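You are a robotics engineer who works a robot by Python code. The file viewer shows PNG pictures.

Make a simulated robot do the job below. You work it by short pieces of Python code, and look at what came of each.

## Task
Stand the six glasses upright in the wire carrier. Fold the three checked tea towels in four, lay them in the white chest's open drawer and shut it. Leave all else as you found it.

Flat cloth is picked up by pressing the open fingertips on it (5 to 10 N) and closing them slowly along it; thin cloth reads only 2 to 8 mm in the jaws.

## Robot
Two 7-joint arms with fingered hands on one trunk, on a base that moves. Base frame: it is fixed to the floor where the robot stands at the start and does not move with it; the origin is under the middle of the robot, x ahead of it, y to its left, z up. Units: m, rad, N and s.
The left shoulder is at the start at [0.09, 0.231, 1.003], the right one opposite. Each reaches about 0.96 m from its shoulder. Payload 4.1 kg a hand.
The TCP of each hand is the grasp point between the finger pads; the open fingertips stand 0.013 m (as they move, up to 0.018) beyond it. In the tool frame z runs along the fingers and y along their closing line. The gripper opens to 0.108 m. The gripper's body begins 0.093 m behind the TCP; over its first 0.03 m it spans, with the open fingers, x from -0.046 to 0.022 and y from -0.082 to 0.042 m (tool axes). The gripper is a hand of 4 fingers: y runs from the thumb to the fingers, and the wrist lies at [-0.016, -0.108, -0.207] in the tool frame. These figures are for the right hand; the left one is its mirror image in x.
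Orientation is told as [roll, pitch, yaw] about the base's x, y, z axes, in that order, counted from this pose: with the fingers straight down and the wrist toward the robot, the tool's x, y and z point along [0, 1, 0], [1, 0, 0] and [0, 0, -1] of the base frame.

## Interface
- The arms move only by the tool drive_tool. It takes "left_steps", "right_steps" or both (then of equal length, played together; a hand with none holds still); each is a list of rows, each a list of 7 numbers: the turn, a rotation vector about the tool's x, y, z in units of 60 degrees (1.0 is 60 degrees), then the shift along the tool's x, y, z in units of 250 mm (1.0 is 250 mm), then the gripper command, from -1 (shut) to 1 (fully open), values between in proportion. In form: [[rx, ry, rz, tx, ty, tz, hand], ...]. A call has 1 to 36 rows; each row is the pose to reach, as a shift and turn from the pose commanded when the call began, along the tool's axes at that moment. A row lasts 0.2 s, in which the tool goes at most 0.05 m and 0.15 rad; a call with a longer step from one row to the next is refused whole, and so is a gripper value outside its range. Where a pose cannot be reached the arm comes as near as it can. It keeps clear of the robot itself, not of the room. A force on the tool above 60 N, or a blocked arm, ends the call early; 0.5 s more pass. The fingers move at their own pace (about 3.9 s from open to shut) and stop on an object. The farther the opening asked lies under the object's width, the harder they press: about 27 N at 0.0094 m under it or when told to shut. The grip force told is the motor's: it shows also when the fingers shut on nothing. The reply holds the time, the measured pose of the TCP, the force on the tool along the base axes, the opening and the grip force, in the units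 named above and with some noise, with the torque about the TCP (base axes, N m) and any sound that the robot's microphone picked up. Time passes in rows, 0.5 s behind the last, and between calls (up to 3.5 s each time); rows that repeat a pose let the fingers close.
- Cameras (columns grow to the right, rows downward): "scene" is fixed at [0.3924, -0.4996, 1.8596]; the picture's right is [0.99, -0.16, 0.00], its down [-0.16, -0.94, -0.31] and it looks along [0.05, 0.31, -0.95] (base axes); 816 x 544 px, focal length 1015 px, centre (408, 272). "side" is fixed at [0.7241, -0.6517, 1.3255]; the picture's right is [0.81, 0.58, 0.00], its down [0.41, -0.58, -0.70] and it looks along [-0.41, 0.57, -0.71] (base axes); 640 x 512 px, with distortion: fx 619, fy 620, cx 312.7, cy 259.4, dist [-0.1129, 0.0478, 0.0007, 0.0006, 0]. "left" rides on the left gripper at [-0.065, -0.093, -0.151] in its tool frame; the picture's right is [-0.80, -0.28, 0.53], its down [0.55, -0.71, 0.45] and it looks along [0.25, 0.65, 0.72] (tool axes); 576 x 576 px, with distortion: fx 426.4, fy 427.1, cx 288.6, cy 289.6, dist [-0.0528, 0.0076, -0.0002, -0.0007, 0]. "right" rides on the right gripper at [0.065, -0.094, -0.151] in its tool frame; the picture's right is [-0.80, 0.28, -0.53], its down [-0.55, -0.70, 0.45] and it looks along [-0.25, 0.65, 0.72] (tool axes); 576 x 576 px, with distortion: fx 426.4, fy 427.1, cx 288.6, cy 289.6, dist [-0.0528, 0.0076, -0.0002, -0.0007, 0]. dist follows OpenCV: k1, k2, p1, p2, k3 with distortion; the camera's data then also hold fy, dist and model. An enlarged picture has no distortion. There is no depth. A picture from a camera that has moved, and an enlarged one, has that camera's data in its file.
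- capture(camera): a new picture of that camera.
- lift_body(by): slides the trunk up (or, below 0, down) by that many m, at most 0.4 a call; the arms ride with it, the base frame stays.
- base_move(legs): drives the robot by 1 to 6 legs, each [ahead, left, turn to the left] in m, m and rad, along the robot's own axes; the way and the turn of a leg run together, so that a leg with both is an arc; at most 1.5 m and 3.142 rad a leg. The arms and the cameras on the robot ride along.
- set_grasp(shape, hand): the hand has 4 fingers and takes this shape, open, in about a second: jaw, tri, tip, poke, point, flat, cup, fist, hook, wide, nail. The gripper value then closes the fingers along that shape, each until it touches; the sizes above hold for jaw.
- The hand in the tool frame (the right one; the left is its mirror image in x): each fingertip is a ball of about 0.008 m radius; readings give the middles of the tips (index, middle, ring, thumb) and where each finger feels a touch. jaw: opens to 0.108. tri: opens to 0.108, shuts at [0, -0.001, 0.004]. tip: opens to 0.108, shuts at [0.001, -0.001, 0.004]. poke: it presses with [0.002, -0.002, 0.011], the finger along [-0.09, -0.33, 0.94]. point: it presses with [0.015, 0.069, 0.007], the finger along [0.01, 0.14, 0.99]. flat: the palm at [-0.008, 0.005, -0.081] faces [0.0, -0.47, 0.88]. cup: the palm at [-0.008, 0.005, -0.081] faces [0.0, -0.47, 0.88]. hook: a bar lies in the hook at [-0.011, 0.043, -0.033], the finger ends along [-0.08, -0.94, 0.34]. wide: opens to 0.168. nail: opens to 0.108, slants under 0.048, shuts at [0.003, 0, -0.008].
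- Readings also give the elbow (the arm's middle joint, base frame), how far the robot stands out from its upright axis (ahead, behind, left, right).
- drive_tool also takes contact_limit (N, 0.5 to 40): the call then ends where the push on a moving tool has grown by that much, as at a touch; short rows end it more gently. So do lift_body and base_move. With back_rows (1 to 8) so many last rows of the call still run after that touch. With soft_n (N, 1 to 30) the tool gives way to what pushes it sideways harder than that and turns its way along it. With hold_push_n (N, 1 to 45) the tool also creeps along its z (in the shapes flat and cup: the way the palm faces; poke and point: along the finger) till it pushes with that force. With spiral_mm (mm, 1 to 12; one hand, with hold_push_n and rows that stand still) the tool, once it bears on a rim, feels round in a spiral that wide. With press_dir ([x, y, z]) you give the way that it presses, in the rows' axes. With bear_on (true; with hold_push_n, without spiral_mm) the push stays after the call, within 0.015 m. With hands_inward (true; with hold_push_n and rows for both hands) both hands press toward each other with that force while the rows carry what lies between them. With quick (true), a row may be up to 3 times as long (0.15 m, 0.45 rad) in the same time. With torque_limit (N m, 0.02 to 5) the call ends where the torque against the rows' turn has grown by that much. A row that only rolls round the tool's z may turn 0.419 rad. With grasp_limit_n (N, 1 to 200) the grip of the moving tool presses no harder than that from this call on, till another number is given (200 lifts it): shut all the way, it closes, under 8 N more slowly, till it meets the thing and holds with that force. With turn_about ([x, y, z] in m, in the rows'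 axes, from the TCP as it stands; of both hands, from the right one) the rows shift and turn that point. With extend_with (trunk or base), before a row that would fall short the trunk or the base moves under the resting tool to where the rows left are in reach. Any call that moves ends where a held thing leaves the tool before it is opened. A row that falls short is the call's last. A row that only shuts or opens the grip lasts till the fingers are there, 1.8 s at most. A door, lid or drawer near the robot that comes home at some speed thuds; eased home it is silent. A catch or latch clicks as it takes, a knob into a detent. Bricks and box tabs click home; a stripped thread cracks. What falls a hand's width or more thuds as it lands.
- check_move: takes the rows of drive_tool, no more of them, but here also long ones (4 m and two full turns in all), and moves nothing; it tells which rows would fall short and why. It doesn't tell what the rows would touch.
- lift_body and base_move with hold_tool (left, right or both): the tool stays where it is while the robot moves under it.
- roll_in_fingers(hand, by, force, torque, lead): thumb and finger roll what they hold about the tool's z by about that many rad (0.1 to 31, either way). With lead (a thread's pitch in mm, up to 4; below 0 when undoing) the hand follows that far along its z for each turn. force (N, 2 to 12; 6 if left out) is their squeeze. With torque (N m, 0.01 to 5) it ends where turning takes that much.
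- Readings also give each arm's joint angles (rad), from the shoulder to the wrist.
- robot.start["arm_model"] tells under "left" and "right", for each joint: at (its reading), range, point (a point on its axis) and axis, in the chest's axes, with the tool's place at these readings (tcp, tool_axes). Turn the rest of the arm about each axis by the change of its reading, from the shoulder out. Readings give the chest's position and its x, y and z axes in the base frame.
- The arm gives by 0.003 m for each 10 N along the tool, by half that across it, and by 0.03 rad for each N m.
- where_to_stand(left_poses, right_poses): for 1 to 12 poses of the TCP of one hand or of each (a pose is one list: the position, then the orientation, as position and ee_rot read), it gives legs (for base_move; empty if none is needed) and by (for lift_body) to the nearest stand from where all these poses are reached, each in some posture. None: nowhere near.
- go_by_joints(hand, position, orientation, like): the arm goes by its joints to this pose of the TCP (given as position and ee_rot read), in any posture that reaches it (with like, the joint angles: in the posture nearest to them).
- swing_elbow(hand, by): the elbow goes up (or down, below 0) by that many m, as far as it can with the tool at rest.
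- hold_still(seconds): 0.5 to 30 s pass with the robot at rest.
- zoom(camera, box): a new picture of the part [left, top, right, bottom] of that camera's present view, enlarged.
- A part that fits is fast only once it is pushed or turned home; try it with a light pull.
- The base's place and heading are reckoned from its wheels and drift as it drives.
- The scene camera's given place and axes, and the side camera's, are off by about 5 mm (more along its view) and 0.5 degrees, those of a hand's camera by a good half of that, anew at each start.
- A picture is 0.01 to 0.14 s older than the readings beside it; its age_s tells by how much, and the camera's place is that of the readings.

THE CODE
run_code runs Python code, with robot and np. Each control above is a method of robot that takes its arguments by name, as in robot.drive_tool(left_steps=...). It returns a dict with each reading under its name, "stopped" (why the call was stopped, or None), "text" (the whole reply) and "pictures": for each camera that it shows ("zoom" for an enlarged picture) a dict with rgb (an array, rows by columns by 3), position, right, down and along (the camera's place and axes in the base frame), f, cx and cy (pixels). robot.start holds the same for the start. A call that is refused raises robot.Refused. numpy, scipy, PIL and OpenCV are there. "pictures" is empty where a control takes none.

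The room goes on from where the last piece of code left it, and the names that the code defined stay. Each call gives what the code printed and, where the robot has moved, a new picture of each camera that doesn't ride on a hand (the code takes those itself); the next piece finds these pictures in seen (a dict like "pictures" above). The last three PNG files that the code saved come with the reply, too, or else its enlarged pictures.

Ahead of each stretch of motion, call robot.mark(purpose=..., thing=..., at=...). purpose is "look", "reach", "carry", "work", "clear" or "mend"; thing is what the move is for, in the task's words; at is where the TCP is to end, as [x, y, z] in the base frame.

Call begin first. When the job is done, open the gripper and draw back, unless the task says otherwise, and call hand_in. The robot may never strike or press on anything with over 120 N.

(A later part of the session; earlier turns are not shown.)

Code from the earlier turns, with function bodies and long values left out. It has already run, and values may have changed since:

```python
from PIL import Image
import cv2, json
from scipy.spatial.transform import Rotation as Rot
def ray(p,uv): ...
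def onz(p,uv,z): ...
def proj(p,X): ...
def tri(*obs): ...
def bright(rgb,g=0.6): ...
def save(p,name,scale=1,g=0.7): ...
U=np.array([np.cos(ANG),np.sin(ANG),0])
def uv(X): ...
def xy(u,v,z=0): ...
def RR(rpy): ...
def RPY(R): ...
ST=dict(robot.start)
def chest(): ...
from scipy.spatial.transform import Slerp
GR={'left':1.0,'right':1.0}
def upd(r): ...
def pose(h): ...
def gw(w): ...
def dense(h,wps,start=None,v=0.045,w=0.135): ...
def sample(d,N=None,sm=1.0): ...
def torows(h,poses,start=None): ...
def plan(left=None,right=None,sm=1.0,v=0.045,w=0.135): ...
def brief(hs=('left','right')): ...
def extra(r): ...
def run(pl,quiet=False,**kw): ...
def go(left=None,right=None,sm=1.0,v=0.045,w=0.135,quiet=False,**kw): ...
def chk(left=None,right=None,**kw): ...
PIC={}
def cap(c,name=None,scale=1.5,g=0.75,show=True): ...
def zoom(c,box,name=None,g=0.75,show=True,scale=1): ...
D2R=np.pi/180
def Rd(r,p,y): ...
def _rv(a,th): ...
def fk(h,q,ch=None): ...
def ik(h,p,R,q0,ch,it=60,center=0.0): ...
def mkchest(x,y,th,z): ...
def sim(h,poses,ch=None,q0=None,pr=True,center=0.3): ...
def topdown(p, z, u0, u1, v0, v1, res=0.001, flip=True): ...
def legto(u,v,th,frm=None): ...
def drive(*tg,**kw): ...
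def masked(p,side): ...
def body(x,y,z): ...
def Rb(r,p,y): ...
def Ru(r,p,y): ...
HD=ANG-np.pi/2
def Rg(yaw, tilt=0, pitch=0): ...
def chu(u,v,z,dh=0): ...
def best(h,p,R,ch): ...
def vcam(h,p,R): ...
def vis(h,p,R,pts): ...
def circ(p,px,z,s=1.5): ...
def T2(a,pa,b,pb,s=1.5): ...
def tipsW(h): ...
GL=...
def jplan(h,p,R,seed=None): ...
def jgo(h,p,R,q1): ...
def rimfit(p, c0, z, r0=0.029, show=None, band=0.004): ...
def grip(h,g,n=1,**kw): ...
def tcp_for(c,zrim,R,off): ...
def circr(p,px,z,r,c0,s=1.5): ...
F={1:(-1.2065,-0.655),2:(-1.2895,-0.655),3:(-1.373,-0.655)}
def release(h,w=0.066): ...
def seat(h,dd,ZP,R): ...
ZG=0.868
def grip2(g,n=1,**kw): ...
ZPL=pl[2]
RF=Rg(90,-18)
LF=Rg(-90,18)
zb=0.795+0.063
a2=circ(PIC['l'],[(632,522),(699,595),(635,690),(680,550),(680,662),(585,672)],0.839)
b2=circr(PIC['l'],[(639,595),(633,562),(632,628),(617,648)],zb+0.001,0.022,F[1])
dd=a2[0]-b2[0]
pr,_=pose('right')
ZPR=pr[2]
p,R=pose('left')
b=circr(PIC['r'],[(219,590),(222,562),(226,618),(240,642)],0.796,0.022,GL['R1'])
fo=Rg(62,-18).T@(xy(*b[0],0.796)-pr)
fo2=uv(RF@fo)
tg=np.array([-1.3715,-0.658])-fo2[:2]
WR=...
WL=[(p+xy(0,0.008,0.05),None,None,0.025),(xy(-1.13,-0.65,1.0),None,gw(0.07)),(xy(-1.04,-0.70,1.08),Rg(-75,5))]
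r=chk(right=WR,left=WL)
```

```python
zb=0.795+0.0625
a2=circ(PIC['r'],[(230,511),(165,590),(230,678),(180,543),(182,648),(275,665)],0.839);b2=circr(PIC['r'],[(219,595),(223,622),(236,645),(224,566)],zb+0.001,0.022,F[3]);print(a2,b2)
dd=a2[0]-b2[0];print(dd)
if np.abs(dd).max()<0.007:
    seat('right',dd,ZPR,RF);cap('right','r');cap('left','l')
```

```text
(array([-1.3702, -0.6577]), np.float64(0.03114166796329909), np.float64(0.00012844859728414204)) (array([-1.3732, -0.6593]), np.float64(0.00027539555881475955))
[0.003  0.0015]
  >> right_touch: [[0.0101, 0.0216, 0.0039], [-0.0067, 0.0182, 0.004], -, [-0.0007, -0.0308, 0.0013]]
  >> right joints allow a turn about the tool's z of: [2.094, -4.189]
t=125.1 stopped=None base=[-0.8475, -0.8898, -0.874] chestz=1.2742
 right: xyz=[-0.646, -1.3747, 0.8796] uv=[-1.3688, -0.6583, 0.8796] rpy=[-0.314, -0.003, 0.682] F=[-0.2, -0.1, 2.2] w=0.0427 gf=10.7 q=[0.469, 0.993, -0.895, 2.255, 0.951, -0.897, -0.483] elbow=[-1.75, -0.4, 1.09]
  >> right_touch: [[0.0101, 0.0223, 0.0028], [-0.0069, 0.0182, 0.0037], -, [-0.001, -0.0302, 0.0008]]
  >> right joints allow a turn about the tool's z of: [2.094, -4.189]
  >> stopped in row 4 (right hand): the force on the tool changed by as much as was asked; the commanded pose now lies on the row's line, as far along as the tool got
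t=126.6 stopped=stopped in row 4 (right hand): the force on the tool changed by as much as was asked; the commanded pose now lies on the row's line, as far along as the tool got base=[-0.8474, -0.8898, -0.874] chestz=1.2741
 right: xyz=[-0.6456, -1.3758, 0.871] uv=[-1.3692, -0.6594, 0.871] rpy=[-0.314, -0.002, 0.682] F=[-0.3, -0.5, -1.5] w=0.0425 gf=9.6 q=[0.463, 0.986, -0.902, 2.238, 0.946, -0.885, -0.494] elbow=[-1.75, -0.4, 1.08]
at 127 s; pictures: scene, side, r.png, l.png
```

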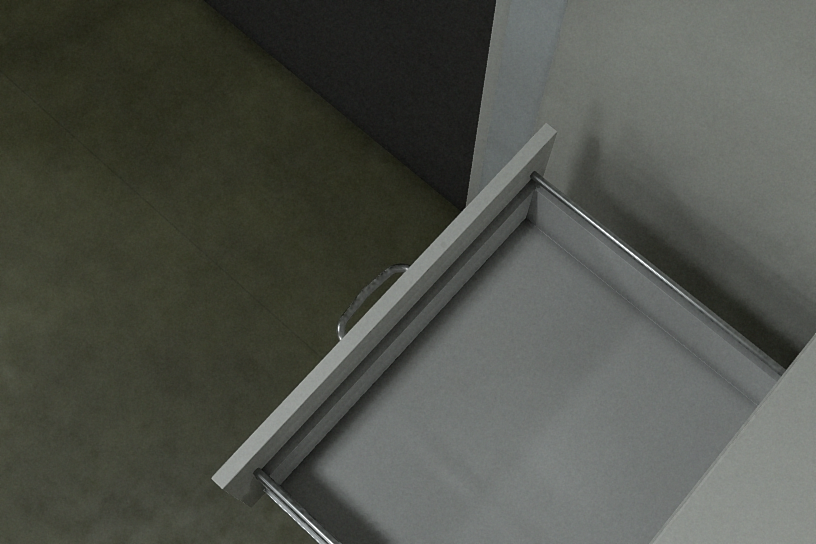

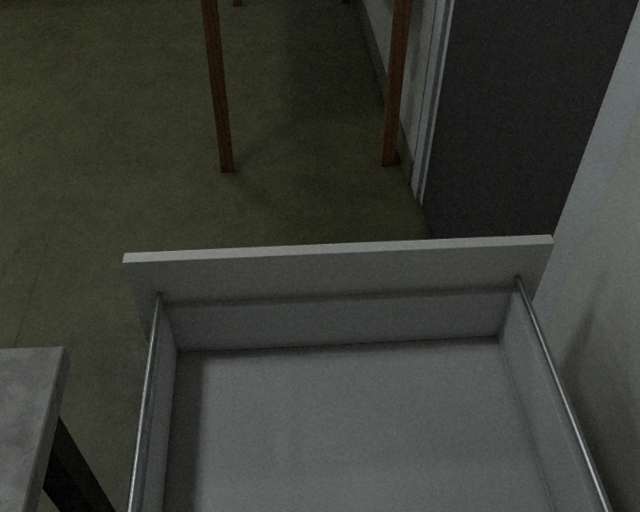

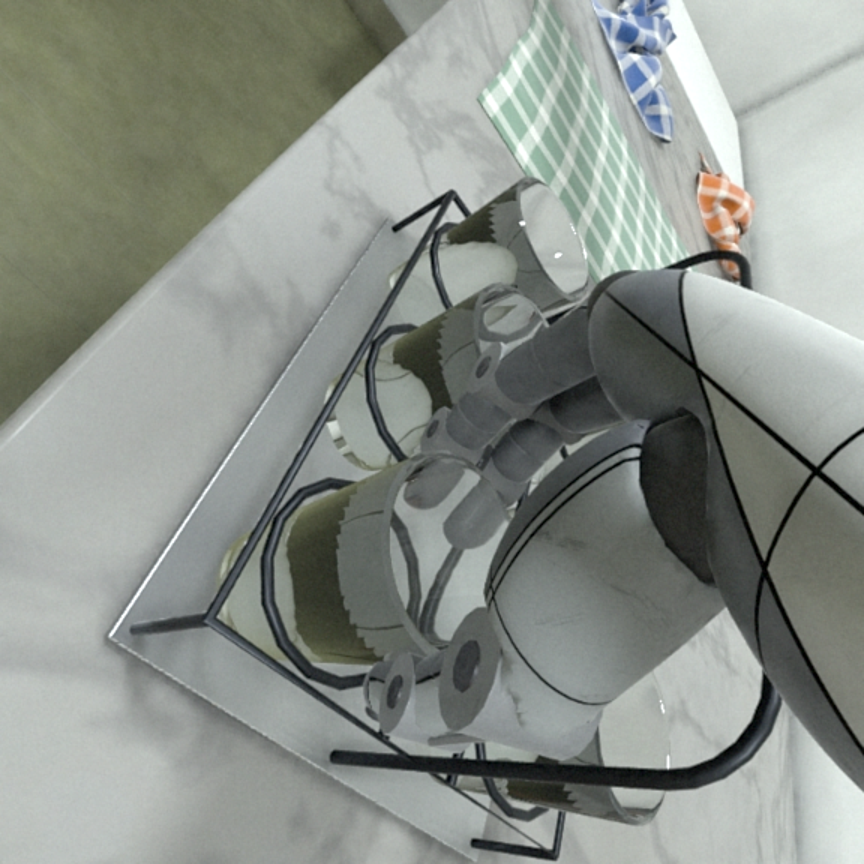

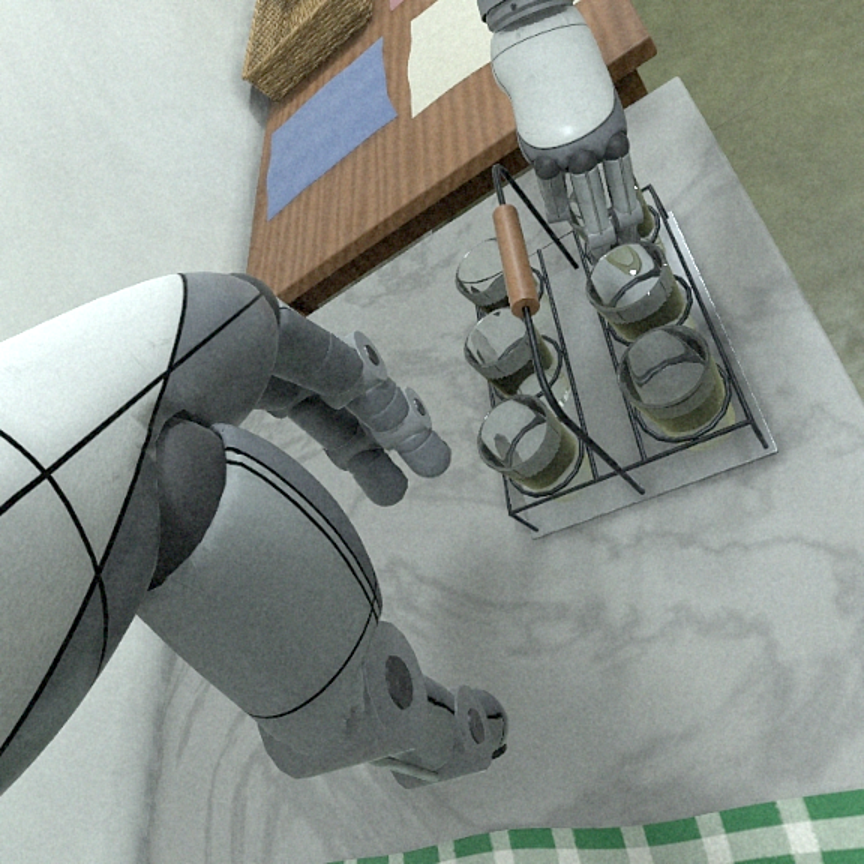

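```python
p,R=pose('right')
robot.mark(purpose='clear',thing='glass (near right)',at=list(map(float,xy(-1.42,-0.70,1.08))))
run({'right':[(p+xy(-0.001,0),R,gw(0.06)),(p+xy(-0.002,0),R,gw(0.06)),(p+xy(-0.003,0),R,gw(0.06))]})
p,R=pose('right');print(ST['right_fingertips'])
if ST['right_width']>0.056:
    WR=[(p+xy(0,0.006,0.05),None,None,0.02),(xy(-1.40,-0.655,1.0),),(xy(-1.45,-0.72,1.08),Rg(72,-5))]
    r=chk(right=WR)
    if 'would fall short' not in r['text']: go(right=WR)
cap('right','r');zoom('left',(280,90,540,380),'l',scale=1.5)
```

```text
>> right_touch: [-, [-0.0066, 0.0577, -0.0177], -, -]
  >> right joints allow a turn about the tool's z of: [2.094, -4.189]
t=127.7 stopped=None base=[-0.8475, -0.8898, -0.874] chestz=1.2742
 right: xyz=[-0.6482, -1.3773, 0.8722] uv=[-1.3722, -0.6589, 0.8722] rpy=[-0.316, -0.004, 0.681] F=[-2.6, -2.4, 1.4] w=0.0571 gf=0.0 q=[0.461, 0.993, -0.901, 2.241, 0.949, -0.881, -0.497] elbow=[-1.75, -0.4, 1.09]
[[0.0103, 0.0362, 0.0035], [-0.0092, 0.0311, 0.0045], [-0.0271, -0.0068, -0.0656], [-0.0038, -0.0419, 0.0031]]
rows 9 every row is in reach
right fingertips at the last pose, as now bent (base frame): [[-0.637, -1.45, 1.074], [-0.628, -1.467, 1.076], [-0.667, -1.495, 1.143], [-0.704, -1.491, 1.077]]
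  >> right joints allow a turn about the tool's z of: [2.618, -3.142]
t=130.8 stopped=None base=[-0.8475, -0.8898, -0.874] chestz=1.2742
 right: xyz=[-0.6679, -1.4723, 1.0802] uv=[-1.4474, -0.7202, 1.0802] rpy=[-0.086, 0.004, 0.373] F=[-0.1, 1.1, -0.1] w=0.0607 gf=0.1 q=[0.819, 1.258, -0.648, 2.183, 1.595, -1.11, -0.243] elbow=[-1.78, -0.44, 1.23]
at 131 s; pictures: scene, side, r.png, l.png
```

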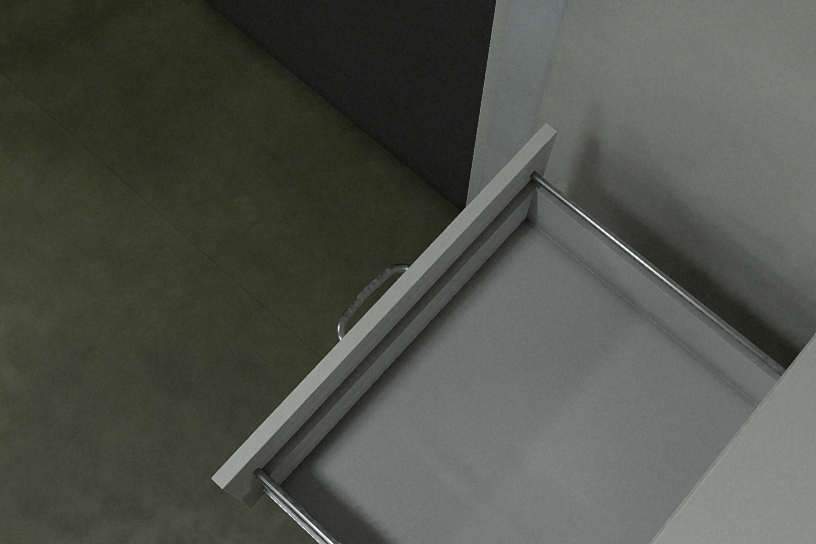

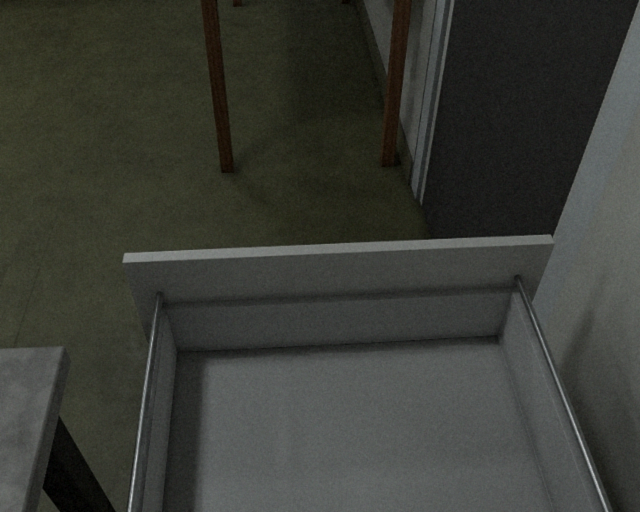

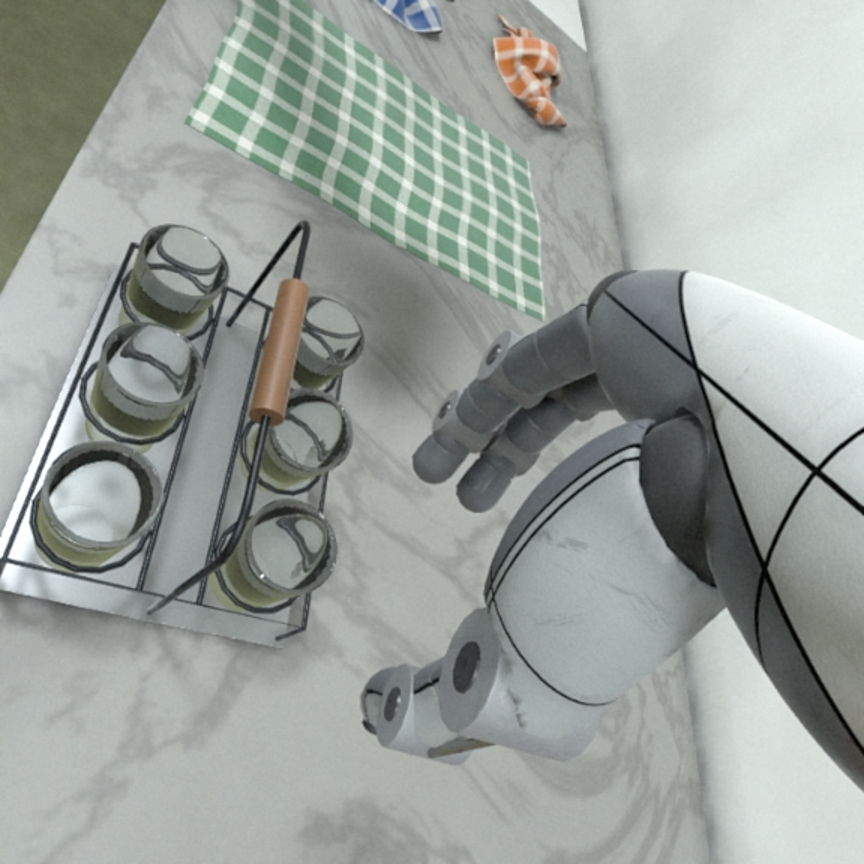

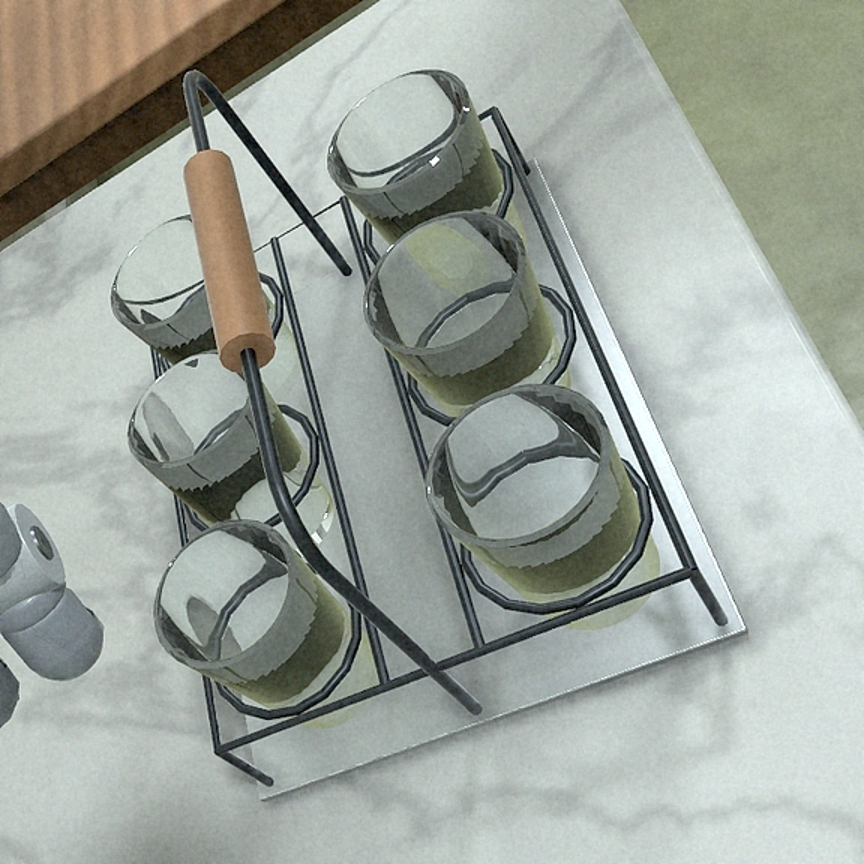

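```python
print('green',uv(onz(PIC['r'],np.array([(186,123),(543,318),(528,157)])/1.5,0.796)))
robot.mark(purpose='reach',thing='green tea towel',at=list(map(float,xy(-0.98,-0.62,0.81))))
drive((-0.82,-0.14,HD))
cap('right','r');cap('left','l')
def td2(u0,u1,v0,v1,z=0.797,res=0.001,ps=None,name='td.png',grid=0.05,g=0.8):
    ims=[]
    for p in ps:
        t=bright(topdown(p,z,u0,u1,v0,v1,res),g).copy()
        if grid:
            for u in np.arange(np.ceil(u0/grid)*grid,u1,grid):
                x=int(round((u1-u)/res));big=abs(u/0.1-round(u/0.1))<1e-6
                for v in np.arange(np.ceil(v0/grid)*grid,v1,grid):
                    y=int(round((v-v0)/res));cv2.drawMarker(t,(x,y),(255,0,0),cv2.MARKER_CROSS,5,1)
                if big: cv2.putText(t,'%.1f'%u,(x-16,12),0,0.4,(255,0,0),1)
            for v in np.arange(np.ceil(v0/0.1)*0.1,v1,0.1): cv2.putText(t,'%.1f'%v,(0,int(round((v-v0)/res))+4),0,0.4,(255,0,0),1)
        ims.append(t)
    Image.fromarray(np.hstack(ims)).save(name)
td2(-1.1,-0.5,-1.15,-0.5,ps=[PIC['l'],PIC['r']])
```

```text
green [[-0.9686 -0.6218  0.796 ]
 [-0.9458 -1.0872  0.796 ]
 [-0.6147 -1.0783  0.796 ]]
legs [[-0.012, 0.399, -0.014]]
t=133.4 stopped=None base=[-0.5481, -0.6202, -0.892] chestz=1.2742
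 left: xyz=[-0.0695, -0.9405, 1.0798] uv=[-0.6476, -0.6855, 1.0798] rpy=[0.089, 0.004, -2.213] F=[0.3, 1.0, 0.2] w=0.0684 gf=0.1 q=[1.157, 1.286, -1.079, 2.248, 1.588, -0.887, -0.154] elbow=[-0.27, -0.44, 1.3]
 right: xyz=[-0.3761, -1.2092, 1.0788] uv=[-1.055, -0.7004, 1.0788] rpy=[-0.086, 0.002, 0.36] F=[0.5, 1.6, -0.2] w=0.0607 gf=0.0 q=[0.819, 1.257, -0.649, 2.183, 1.593, -1.11, -0.244] elbow=[-1.39, -0.41, 1.23]
base uv [-0.8166 -0.135 ] rel heading -90.25368038762595
at 133 s; pictures: scene, side, r.png, l.png, td.png
```

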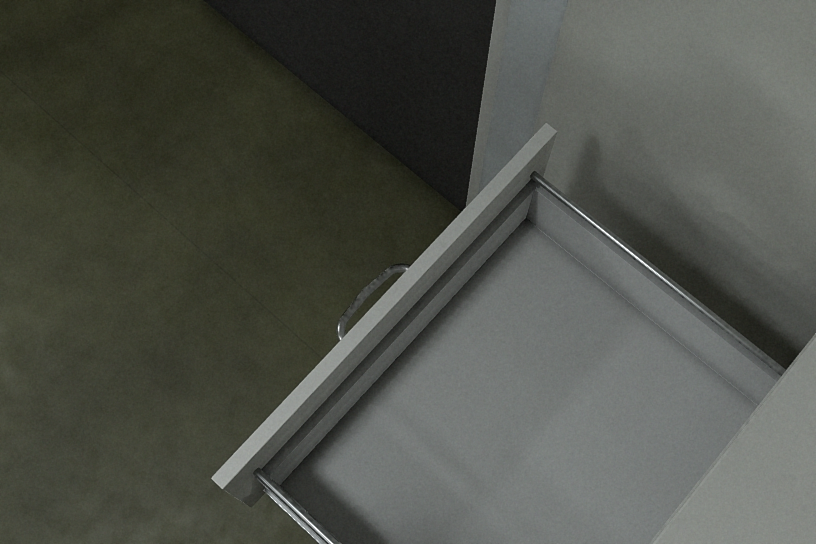

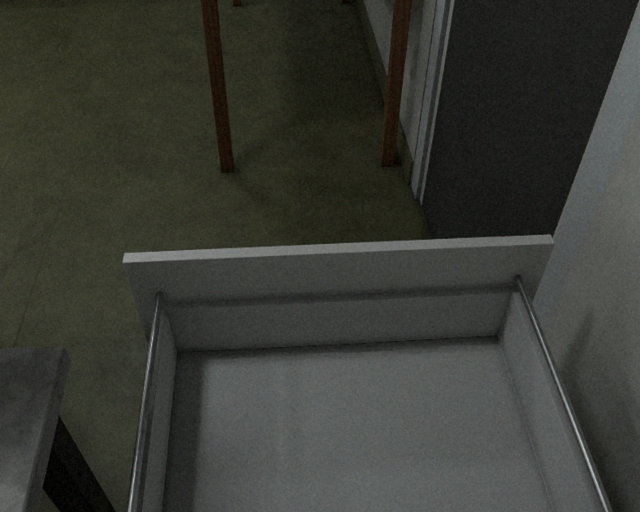

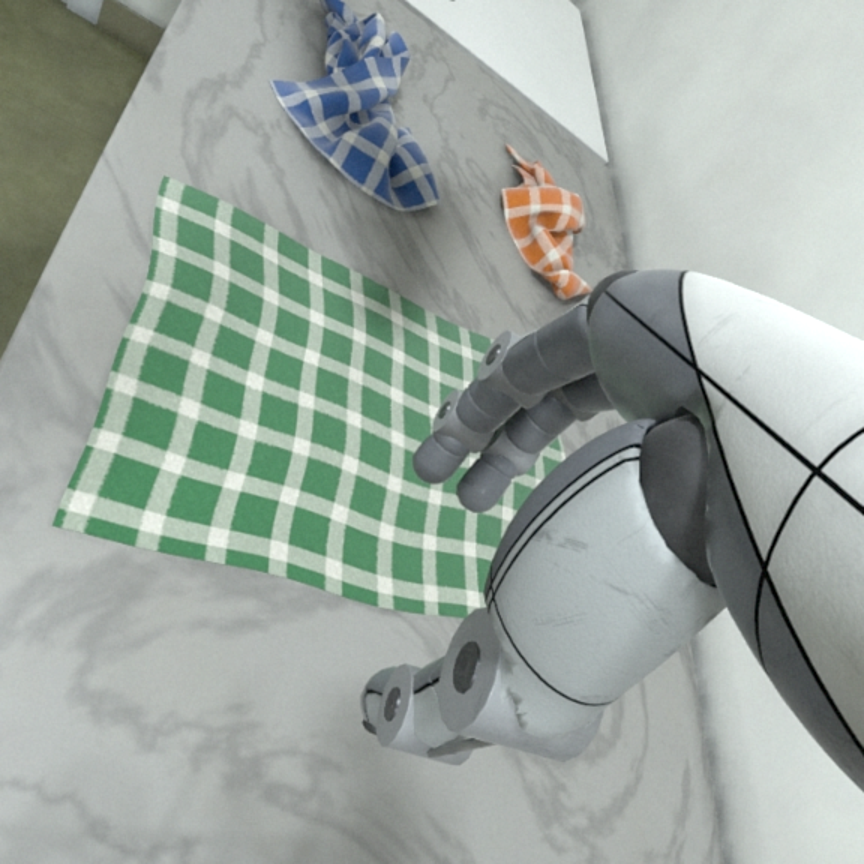

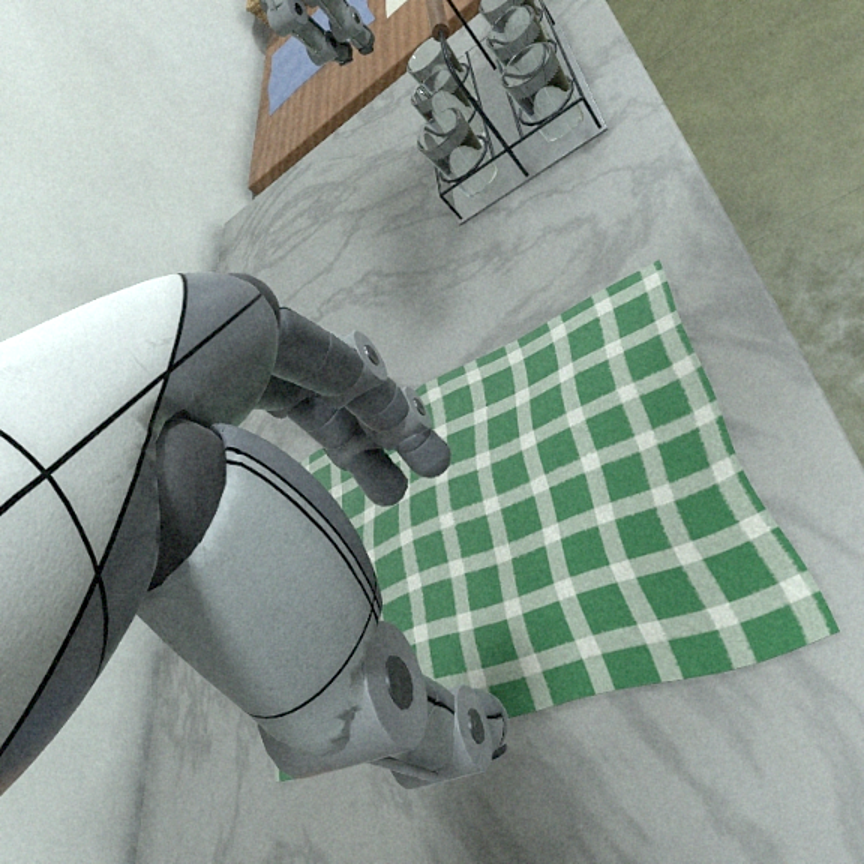

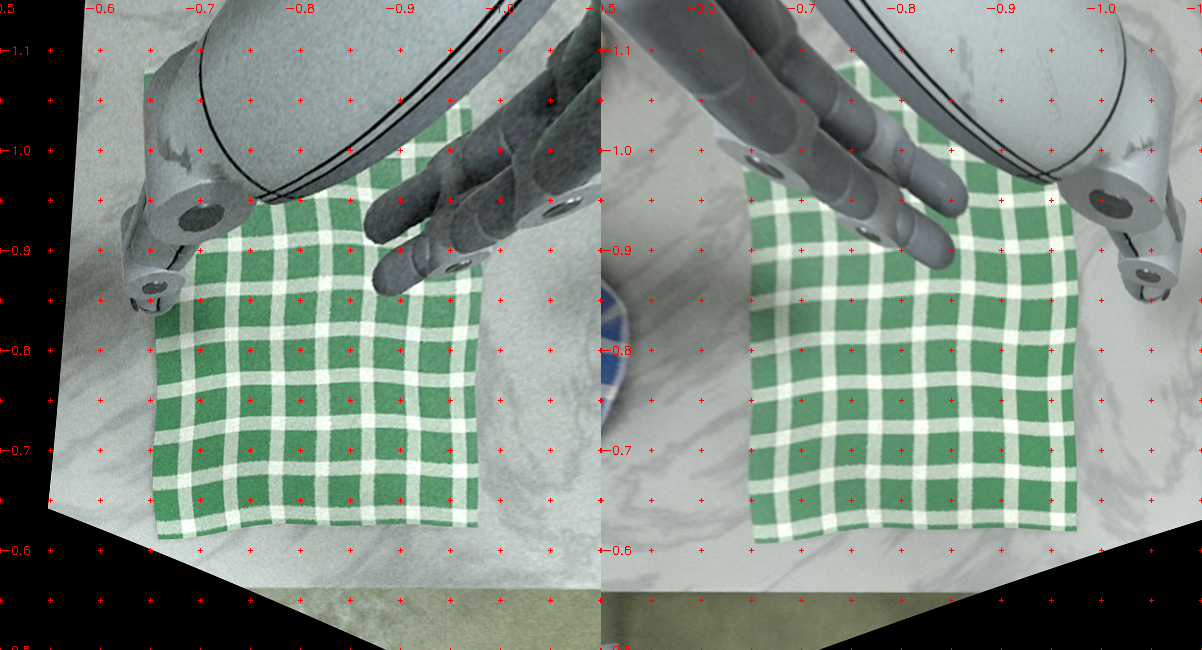

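```python
GC=dict(NL=np.array([-0.655,-0.609]),NR=np.array([-0.976,-0.621]),FL=np.array([-0.644,-1.078]),FR=np.array([-0.968,-1.085]))
def ydir(yaw): return uv(Rg(yaw)[:,1])[:2]
W0=0.032
tl=GC['NL']+np.array([-0.009,-0.007])+ydir(-35)*(W0/2+0.008);tr=GC['NR']+np.array([0.009,-0.007])+ydir(35)*(W0/2+0.008)
print(tl,tr)
WL=[(xy(*tl,0.87),Rg(-35),gw(W0)),(xy(*tl,0.817),None,None,0.025)];WR=[(xy(*tr,0.87),Rg(35),gw(W0)),(xy(*tr,0.817),None,None,0.025)]
def arc(a,b,h,z0,z1,R0_,R1_,n=6):
    out=[]
    for t in np.linspace(0,1,n+1)[1:]:
        z=z0+(z1-z0)*t+h*(0.5*np.sin(np.pi*t)+0.5*(1-abs(2*t-1)))
        R=Slerp([0,1],Rot.from_matrix([R0_,R1_]))(t).as_matrix()
        out.append((xy(*(a+(b-a)*t),z),R,None,0.03))
    return out
r=chk(left=WL+arc(tl,tl+[0.005,-0.4],0.17,0.81,0.825,Rg(-35),Rg(-35)),right=WR+arc(tr,tr+[0.005,-0.4],0.17,0.81,0.825,Rg(35),Rg(35)))
```

```text
[-0.6778 -0.6357] [-0.9532 -0.6477]
rows 26 left hand would fall short: row 24, 25, 26 (row 24: the arm is stretched; short by 0.007 m and 0.0 rad; the last pose is in reach with the trunk moved by -0.25 m; with extend_with the robot looks for a place from which the rows are in reach)
right hand would fall short: row 24, 25, 26 (row 24: the arm is stretched; short by 0.019 m and 0.0 rad; no clear posture reaches the last pose from here; it does with the base 0.1 m ahead and 0.0 to the left and the trunk moved by -0.15; with extend_with the robot looks for a place from which the rows are in reach)
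left fingertips at the last pose, as now bent (base frame): [[0.127, -1.269, 0.822], [0.145, -1.269, 0.822], [0.159, -1.217, 0.886], [0.134, -1.184, 0.823]]
right fingertips at the last pose, as now bent (base frame): [[-0.034, -1.411, 0.822], [-0.039, -1.43, 0.822], [-0.088, -1.433, 0.886], [-0.111, -1.403, 0.823]]
at 133 s; pictures: scene, side
```

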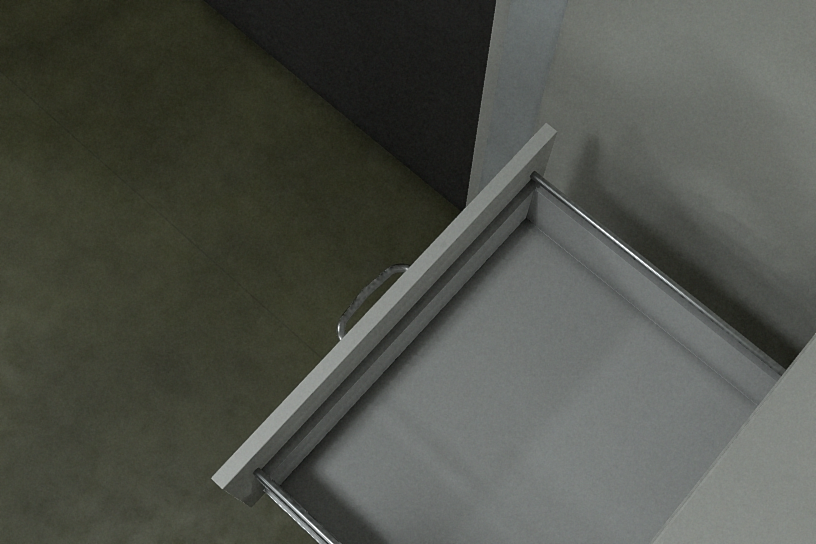

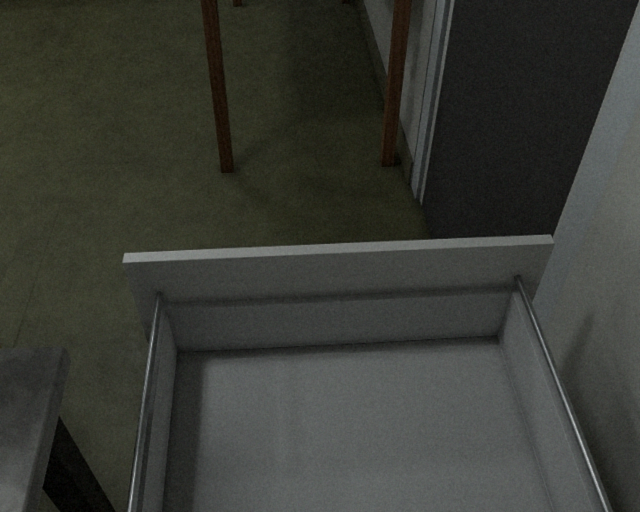

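```python
def Rgp(yaw,pitch,roll=0): # pitch about the room's u axis (fingers forward for +), after yaw
    return Rot.from_rotvec(U*(-pitch*D2R)).as_matrix()@Rg(yaw,roll)
print(uv(Rgp(0,20)[:,2]))
for bv in (-0.2,-0.24,-0.28):
  for cz in (1.15,1.21,1.274):
    ch=chu(-0.81,bv,cz);o=[]
    for nm,p,R in [('far',xy(-0.665,-1.05,0.807),Rg(-10)),('apex',xy(-0.67,-0.845,0.98),Rgp(-10,10)),('end0',xy(-0.675,-0.645,0.825),Rgp(-10,0)),('end25',xy(-0.675,-0.645,0.825),Rgp(-10,25)),('out',xy(-0.675,-0.6,0.87),Rgp(-10,25)),('midfar',xy(-0.81,-0.83,0.81),Rg(-90)),('midnear',xy(-0.81,-0.63,0.81),Rg(-90)),('midnearup',xy(-0.81,-0.63,1.0),Rg(-90))]:
        o.append('%s %.2f'%(nm,best('left',p,R,ch)[0]))
    print(bv,cz,' '.join(o))
```

```text
[ 0.     -0.342  -0.9397]
-0.2 1.15 far 0.93 apex 0.32 end0 -0.19 end25 0.05 out -0.61 midfar 0.90 midnear 0.22 midnearup 0.11
-0.2 1.21 far 0.85 apex 0.36 end0 0.10 end25 0.21 out 0.03 midfar 0.99 midnear 0.31 midnearup 0.11
-0.2 1.274 far 0.63 apex 0.44 end0 0.26 end25 0.39 out 0.20 midfar 0.90 midnear 0.44 midnearup 0.15
-0.24 1.15 far 1.03 apex 0.19 end0 -0.61 end25 -0.04 out -0.89 midfar 0.74 midnear 0.12 midnearup -0.05
-0.24 1.21 far 0.97 apex 0.23 end0 0.02 end25 0.15 out -0.09 midfar 0.82 midnear 0.22 midnearup -0.03
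-0.24 1.274 far 0.88 apex 0.32 end0 0.19 end25 0.35 out 0.17 midfar 0.94 midnear 0.36 midnearup 0.03
-0.28 1.15 far 1.01 apex 0.06 end0 -0.80 end25 -0.28 out -1.09 midfar 0.59 midnear 0.02 midnearup -0.62
-0.28 1.21 far 1.05 apex 0.11 end0 -0.17 end25 0.12 out -0.23 midfar 0.68 midnear 0.14 midnearup -0.61
-0.28 1.274 far 0.97 apex 0.20 end0 0.13 end25 0.31 out 0.15 midfar 0.79 midnear 0.28 midnearup -0.37
at 133 s; pictures: none, as the robot has not moved
```

```python
robot.mark(purpose='reach',thing='green tea towel, far corners',at=list(map(float,xy(-0.665,-1.05,0.81))))
r=upd(robot.base_move(legs=[[0.105,0,0.004]]));extra(r)
WL=[(xy(-0.665,-1.03,0.90),Rg(-10),gw(W0))];WR=[(xy(-0.947,-1.04,0.90),Rg(10),gw(W0))]
r=chk(left=WL+[(xy(-0.665,-1.05,0.807),)],right=WR+[(xy(-0.947,-1.06,0.807),)])
if 'would fall short' not in r['text']:
    go(left=WL,right=WR);cap('left','l');cap('right','r')
    td2(-1.05,-0.55,-1.2,-0.9,ps=[PIC['l'],PIC['r']],res=0.0008)
```

```text
rows 12 every row is in reach
left fingertips at the last pose, as now bent (base frame): [[0.16, -1.275, 0.804], [0.176, -1.267, 0.804], [0.167, -1.214, 0.868], [0.13, -1.195, 0.805]]
right fingertips at the last pose, as now bent (base frame): [[-0.03, -1.438, 0.803], [-0.043, -1.452, 0.803], [-0.089, -1.435, 0.867], [-0.096, -1.398, 0.804]]
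  >> left joints allow a turn about the tool's z of: [1.222, -1.571]
  >> right joints allow a turn about the tool's z of: [1.396, -1.222]
t=137.9 stopped=None base=[-0.4846, -0.7003, -0.877] chestz=1.2748
 left: xyz=[0.1341, -1.2179, 0.8998] uv=[-0.6649, -1.0292, 0.8998] rpy=[0.0, 0.002, -1.061] F=[0.4, 0.7, -1.4] w=0.031 gf=0.0 q=[1.025, 0.642, -1.168, 1.384, 0.703, -0.963, 0.922] elbow=[-0.43, -0.65, 1.14]
 right: xyz=[-0.078, -1.4033, 0.9002] uv=[-0.9464, -1.0391, 0.9002] rpy=[0.003, 0.0, -0.712] F=[-0.6, 0.8, 0.7] w=0.031 gf=0.0 q=[0.918, 0.51, -0.902, 1.319, 0.588, -1.086, 0.756] elbow=[-1.17, -0.64, 1.09]
at 138 s; pictures: scene, side, l.png, r.png, td.png
```

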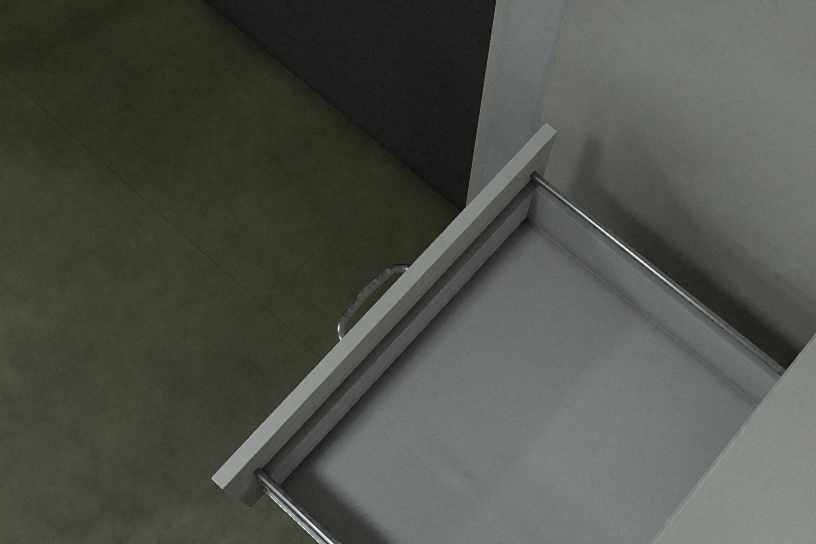

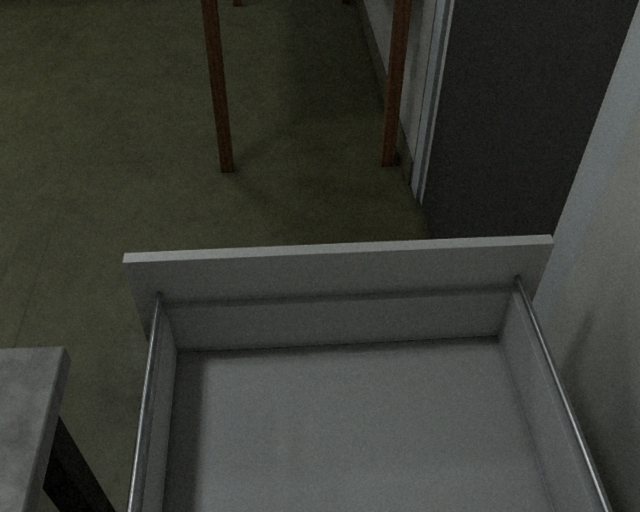

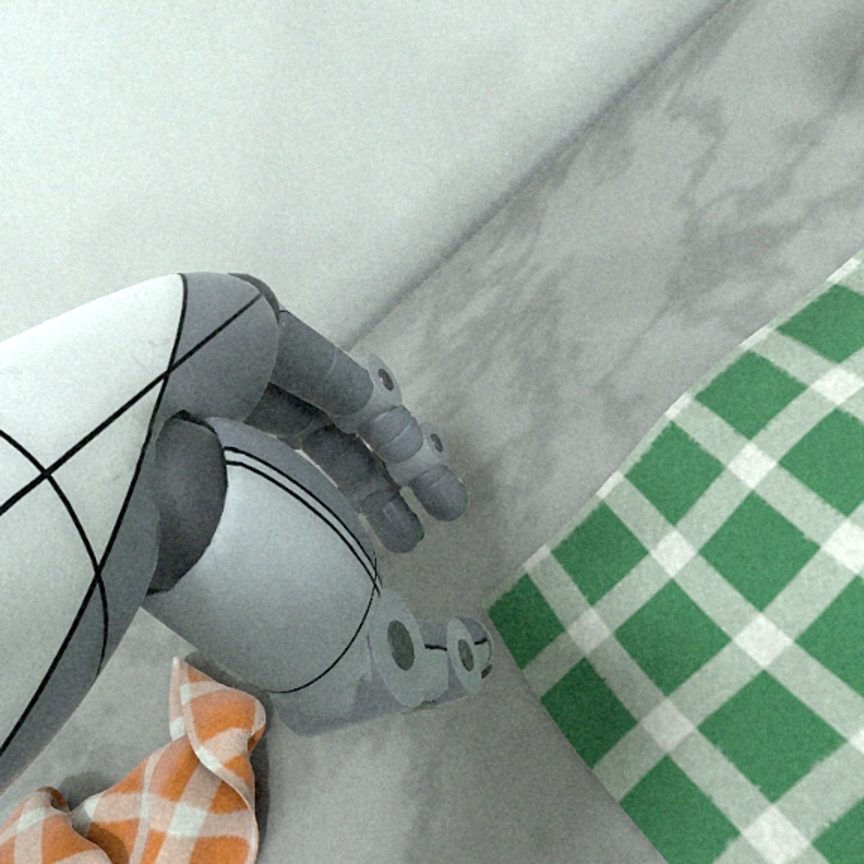

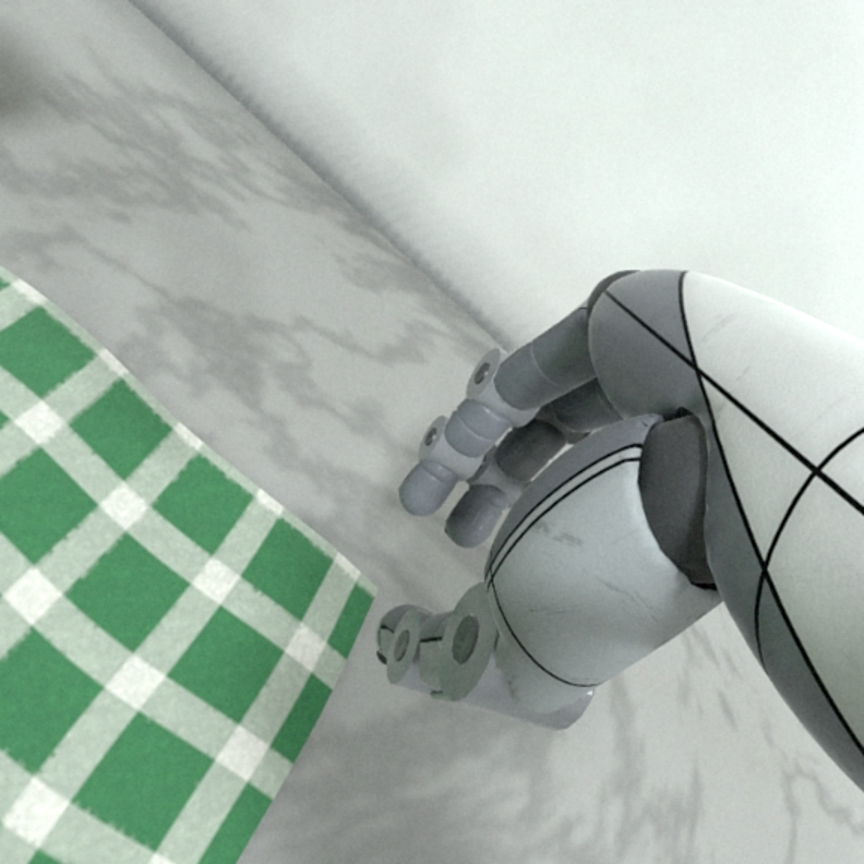

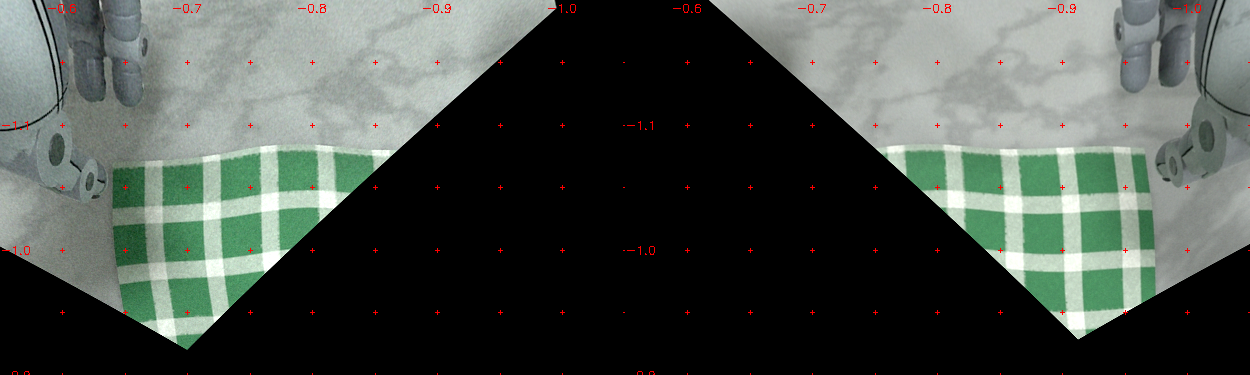

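```python
tl=np.array([-0.658,-1.0435]);tr=np.array([-0.950,-1.054])
go(left=[(xy(*tl,0.83),),(xy(*tl,0.813),None,None,0.012)],right=[(xy(*tr,0.83),),(xy(*tr,0.813),None,None,0.012)],v=0.03,quiet=True)
def pinch(hs,shift=0.0,n0=3,n=8,push=7,w0=None,lim=200):
    args={}
    for h in hs:
        g0=GR[h];s=shift[h] if isinstance(shift,dict) else shift
        rows=[[0,0,0,0,0,0,g0]]*n0
        for k in range(1,n+1): rows.append([0,0,0,0,s*k/n/0.25,0,float(g0+(-1-g0)*k/n)])
        rows+= [rows[-1]]*2
        args[h+'_steps']=rows
    r=upd(robot.drive_tool(**args,hold_push_n=push,grasp_limit_n=lim));extra(r)
    for h in hs: GR[h]=-1
    brief(hs)
    for h in hs: print(ST[h+'_fingertips'])
    return r
robot.mark(purpose='work',thing='green tea towel, first fold',at=list(map(float,xy(-0.67,-0.645,0.825))))
pinch(('left','right'),shift=-0.014)
zoom('left',(220,280,420,480),'l',scale=1.5);zoom('right',(156,280,356,480),'r',scale=1.5)
```

```text
>> left joints allow a turn about the tool's z of: [0.349, -1.222]
  >> right joints allow a turn about the tool's z of: [1.047, -0.698]
  >> left joints allow a turn about the tool's z of: [0.524, -1.222]
  >> right joints allow a turn about the tool's z of: [1.047, -0.698]
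  >> stopped in row 7 (left hand): the held thing left the tool; the commanded pose is now the measured one
t=141.2 stopped=stopped in row 7 (left hand): the held thing left the tool; the commanded pose is now the measured one base=[-0.4846, -0.7003, -0.877] chestz=1.2748
 left: xyz=[0.1471, -1.2223, 0.8123] uv=[-0.6576, -1.0408, 0.8123] rpy=[0.0, -0.002, -1.061] F=[0.3, -1.0, 0.7] w=0.0118 gf=22.1 q=[0.953, 0.52, -1.189, 1.126, 0.651, -0.782, 0.857] elbow=[-0.46, -0.64, 1.1]
 right: xyz=[-0.0727, -1.4157, 0.8128] uv=[-0.9501, -1.052, 0.8128] rpy=[-0.003, -0.005, -0.71] F=[-1.3, 0.2, 2.9] w=0.0125 gf=22.1 q=[0.881, 0.398, -0.937, 1.047, 0.538, -0.869, 0.7] elbow=[-1.13, -0.64, 1.07]
[[-0.0088, 0.0114, 0.0034], [0.0104, 0.0097, 0.002], [0.0263, -0.0072, -0.0609], [-0.002, -0.0047, 0.0015]]
[[0.0088, 0.0115, 0.0034], [-0.0089, 0.0094, 0.002], [-0.027, -0.0062, -0.0677], [0.0023, -0.0025, -0.0008]]
at 141 s; pictures: scene, side, l.png, r.png
```

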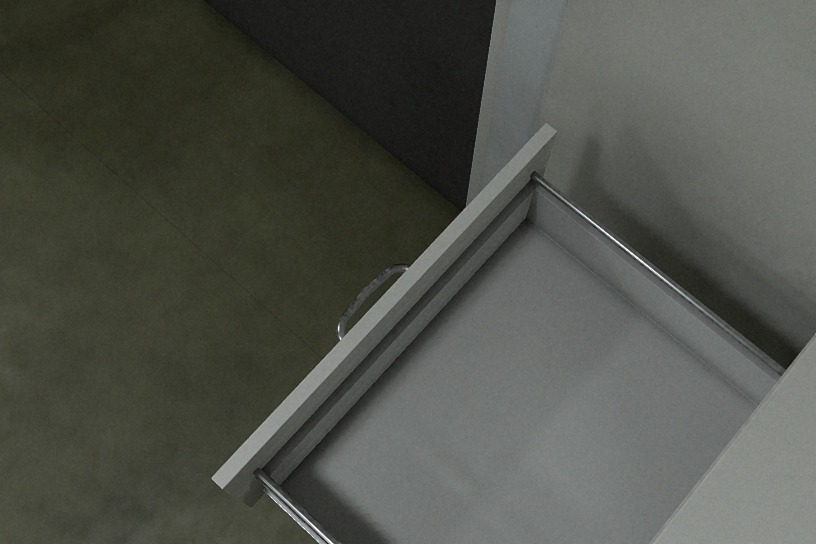

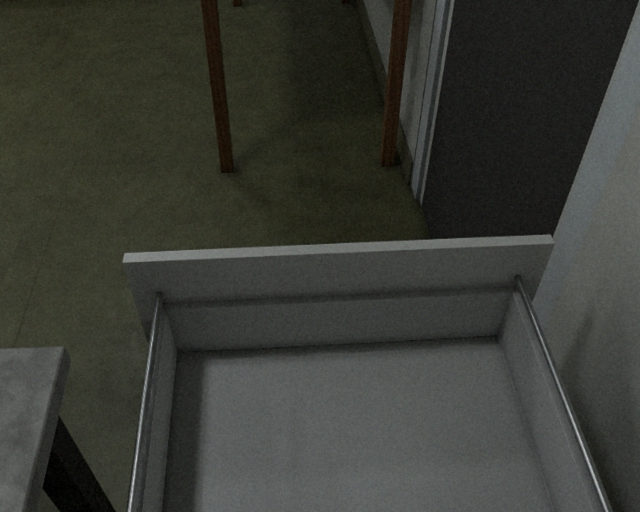

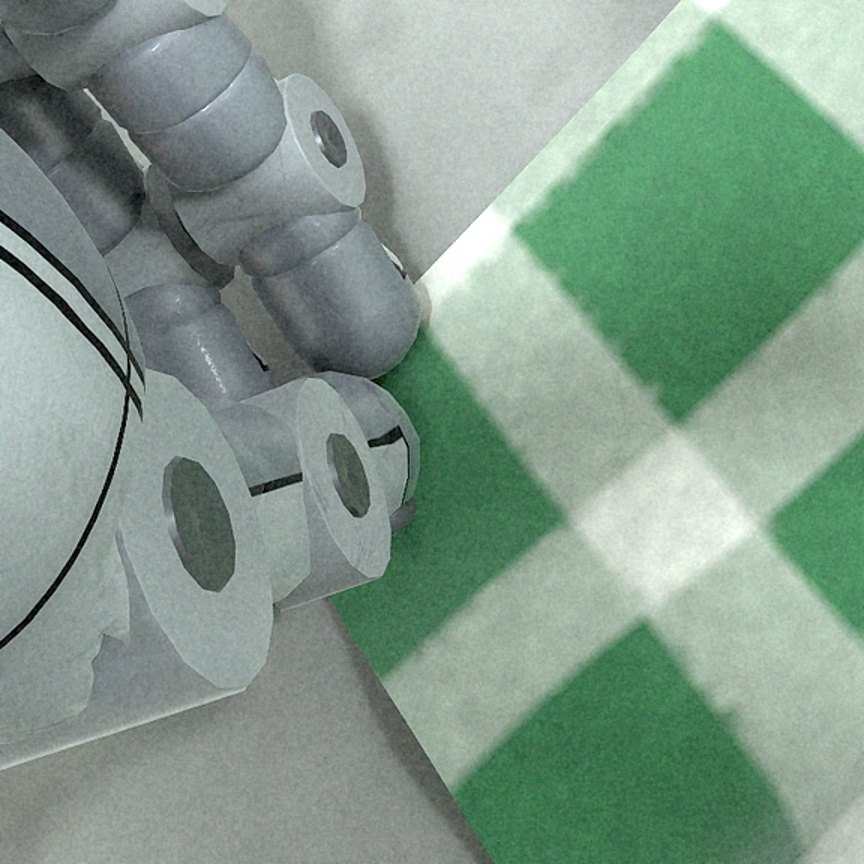

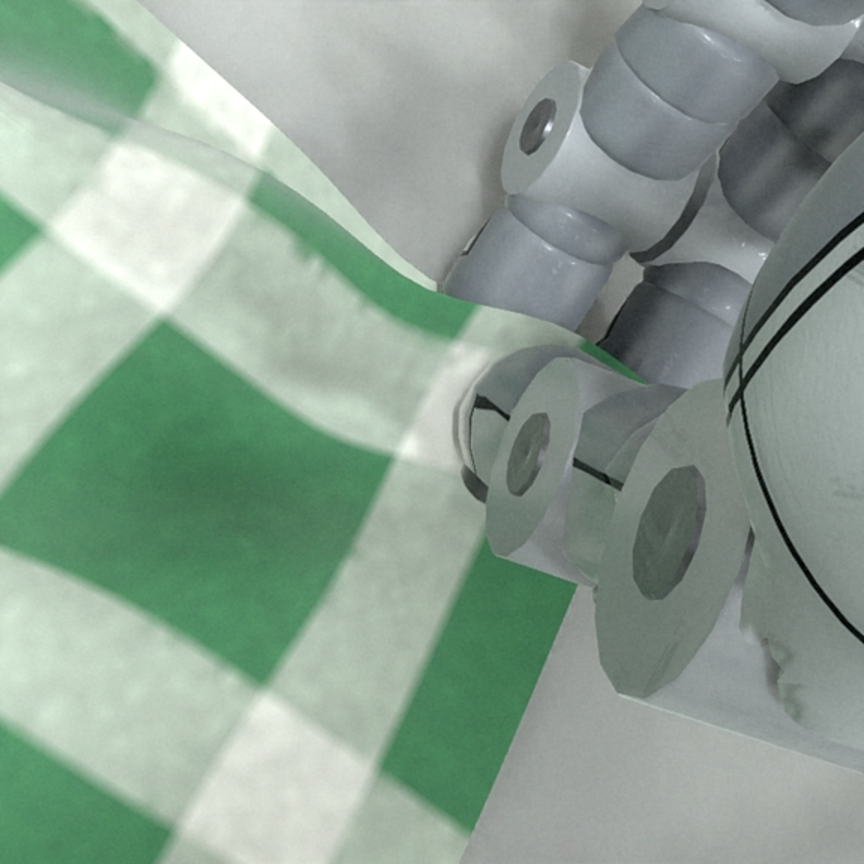

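```python
cap('left','l');cap('right','r')
td2(-1.05,-0.55,-1.15,-0.95,z=0.80,ps=[PIC['l'],PIC['r']],res=0.0007,grid=0.025)
for h in ('left','right'): print(uv(tipsW(h)))
```

```text
[[-0.6682 -1.0505  0.8089]
 [-0.649  -1.0522  0.8103]
 [-0.6304 -1.0381  0.8732]
 [-0.6587 -1.0358  0.8108]]
[[-0.9394 -1.0618  0.8094]
 [-0.9572 -1.0629  0.8109]
 [-0.9776 -1.0503  0.8805]
 [-0.9483 -1.0492  0.8136]]
at 141 s; pictures: l.png, r.png, td.png
```

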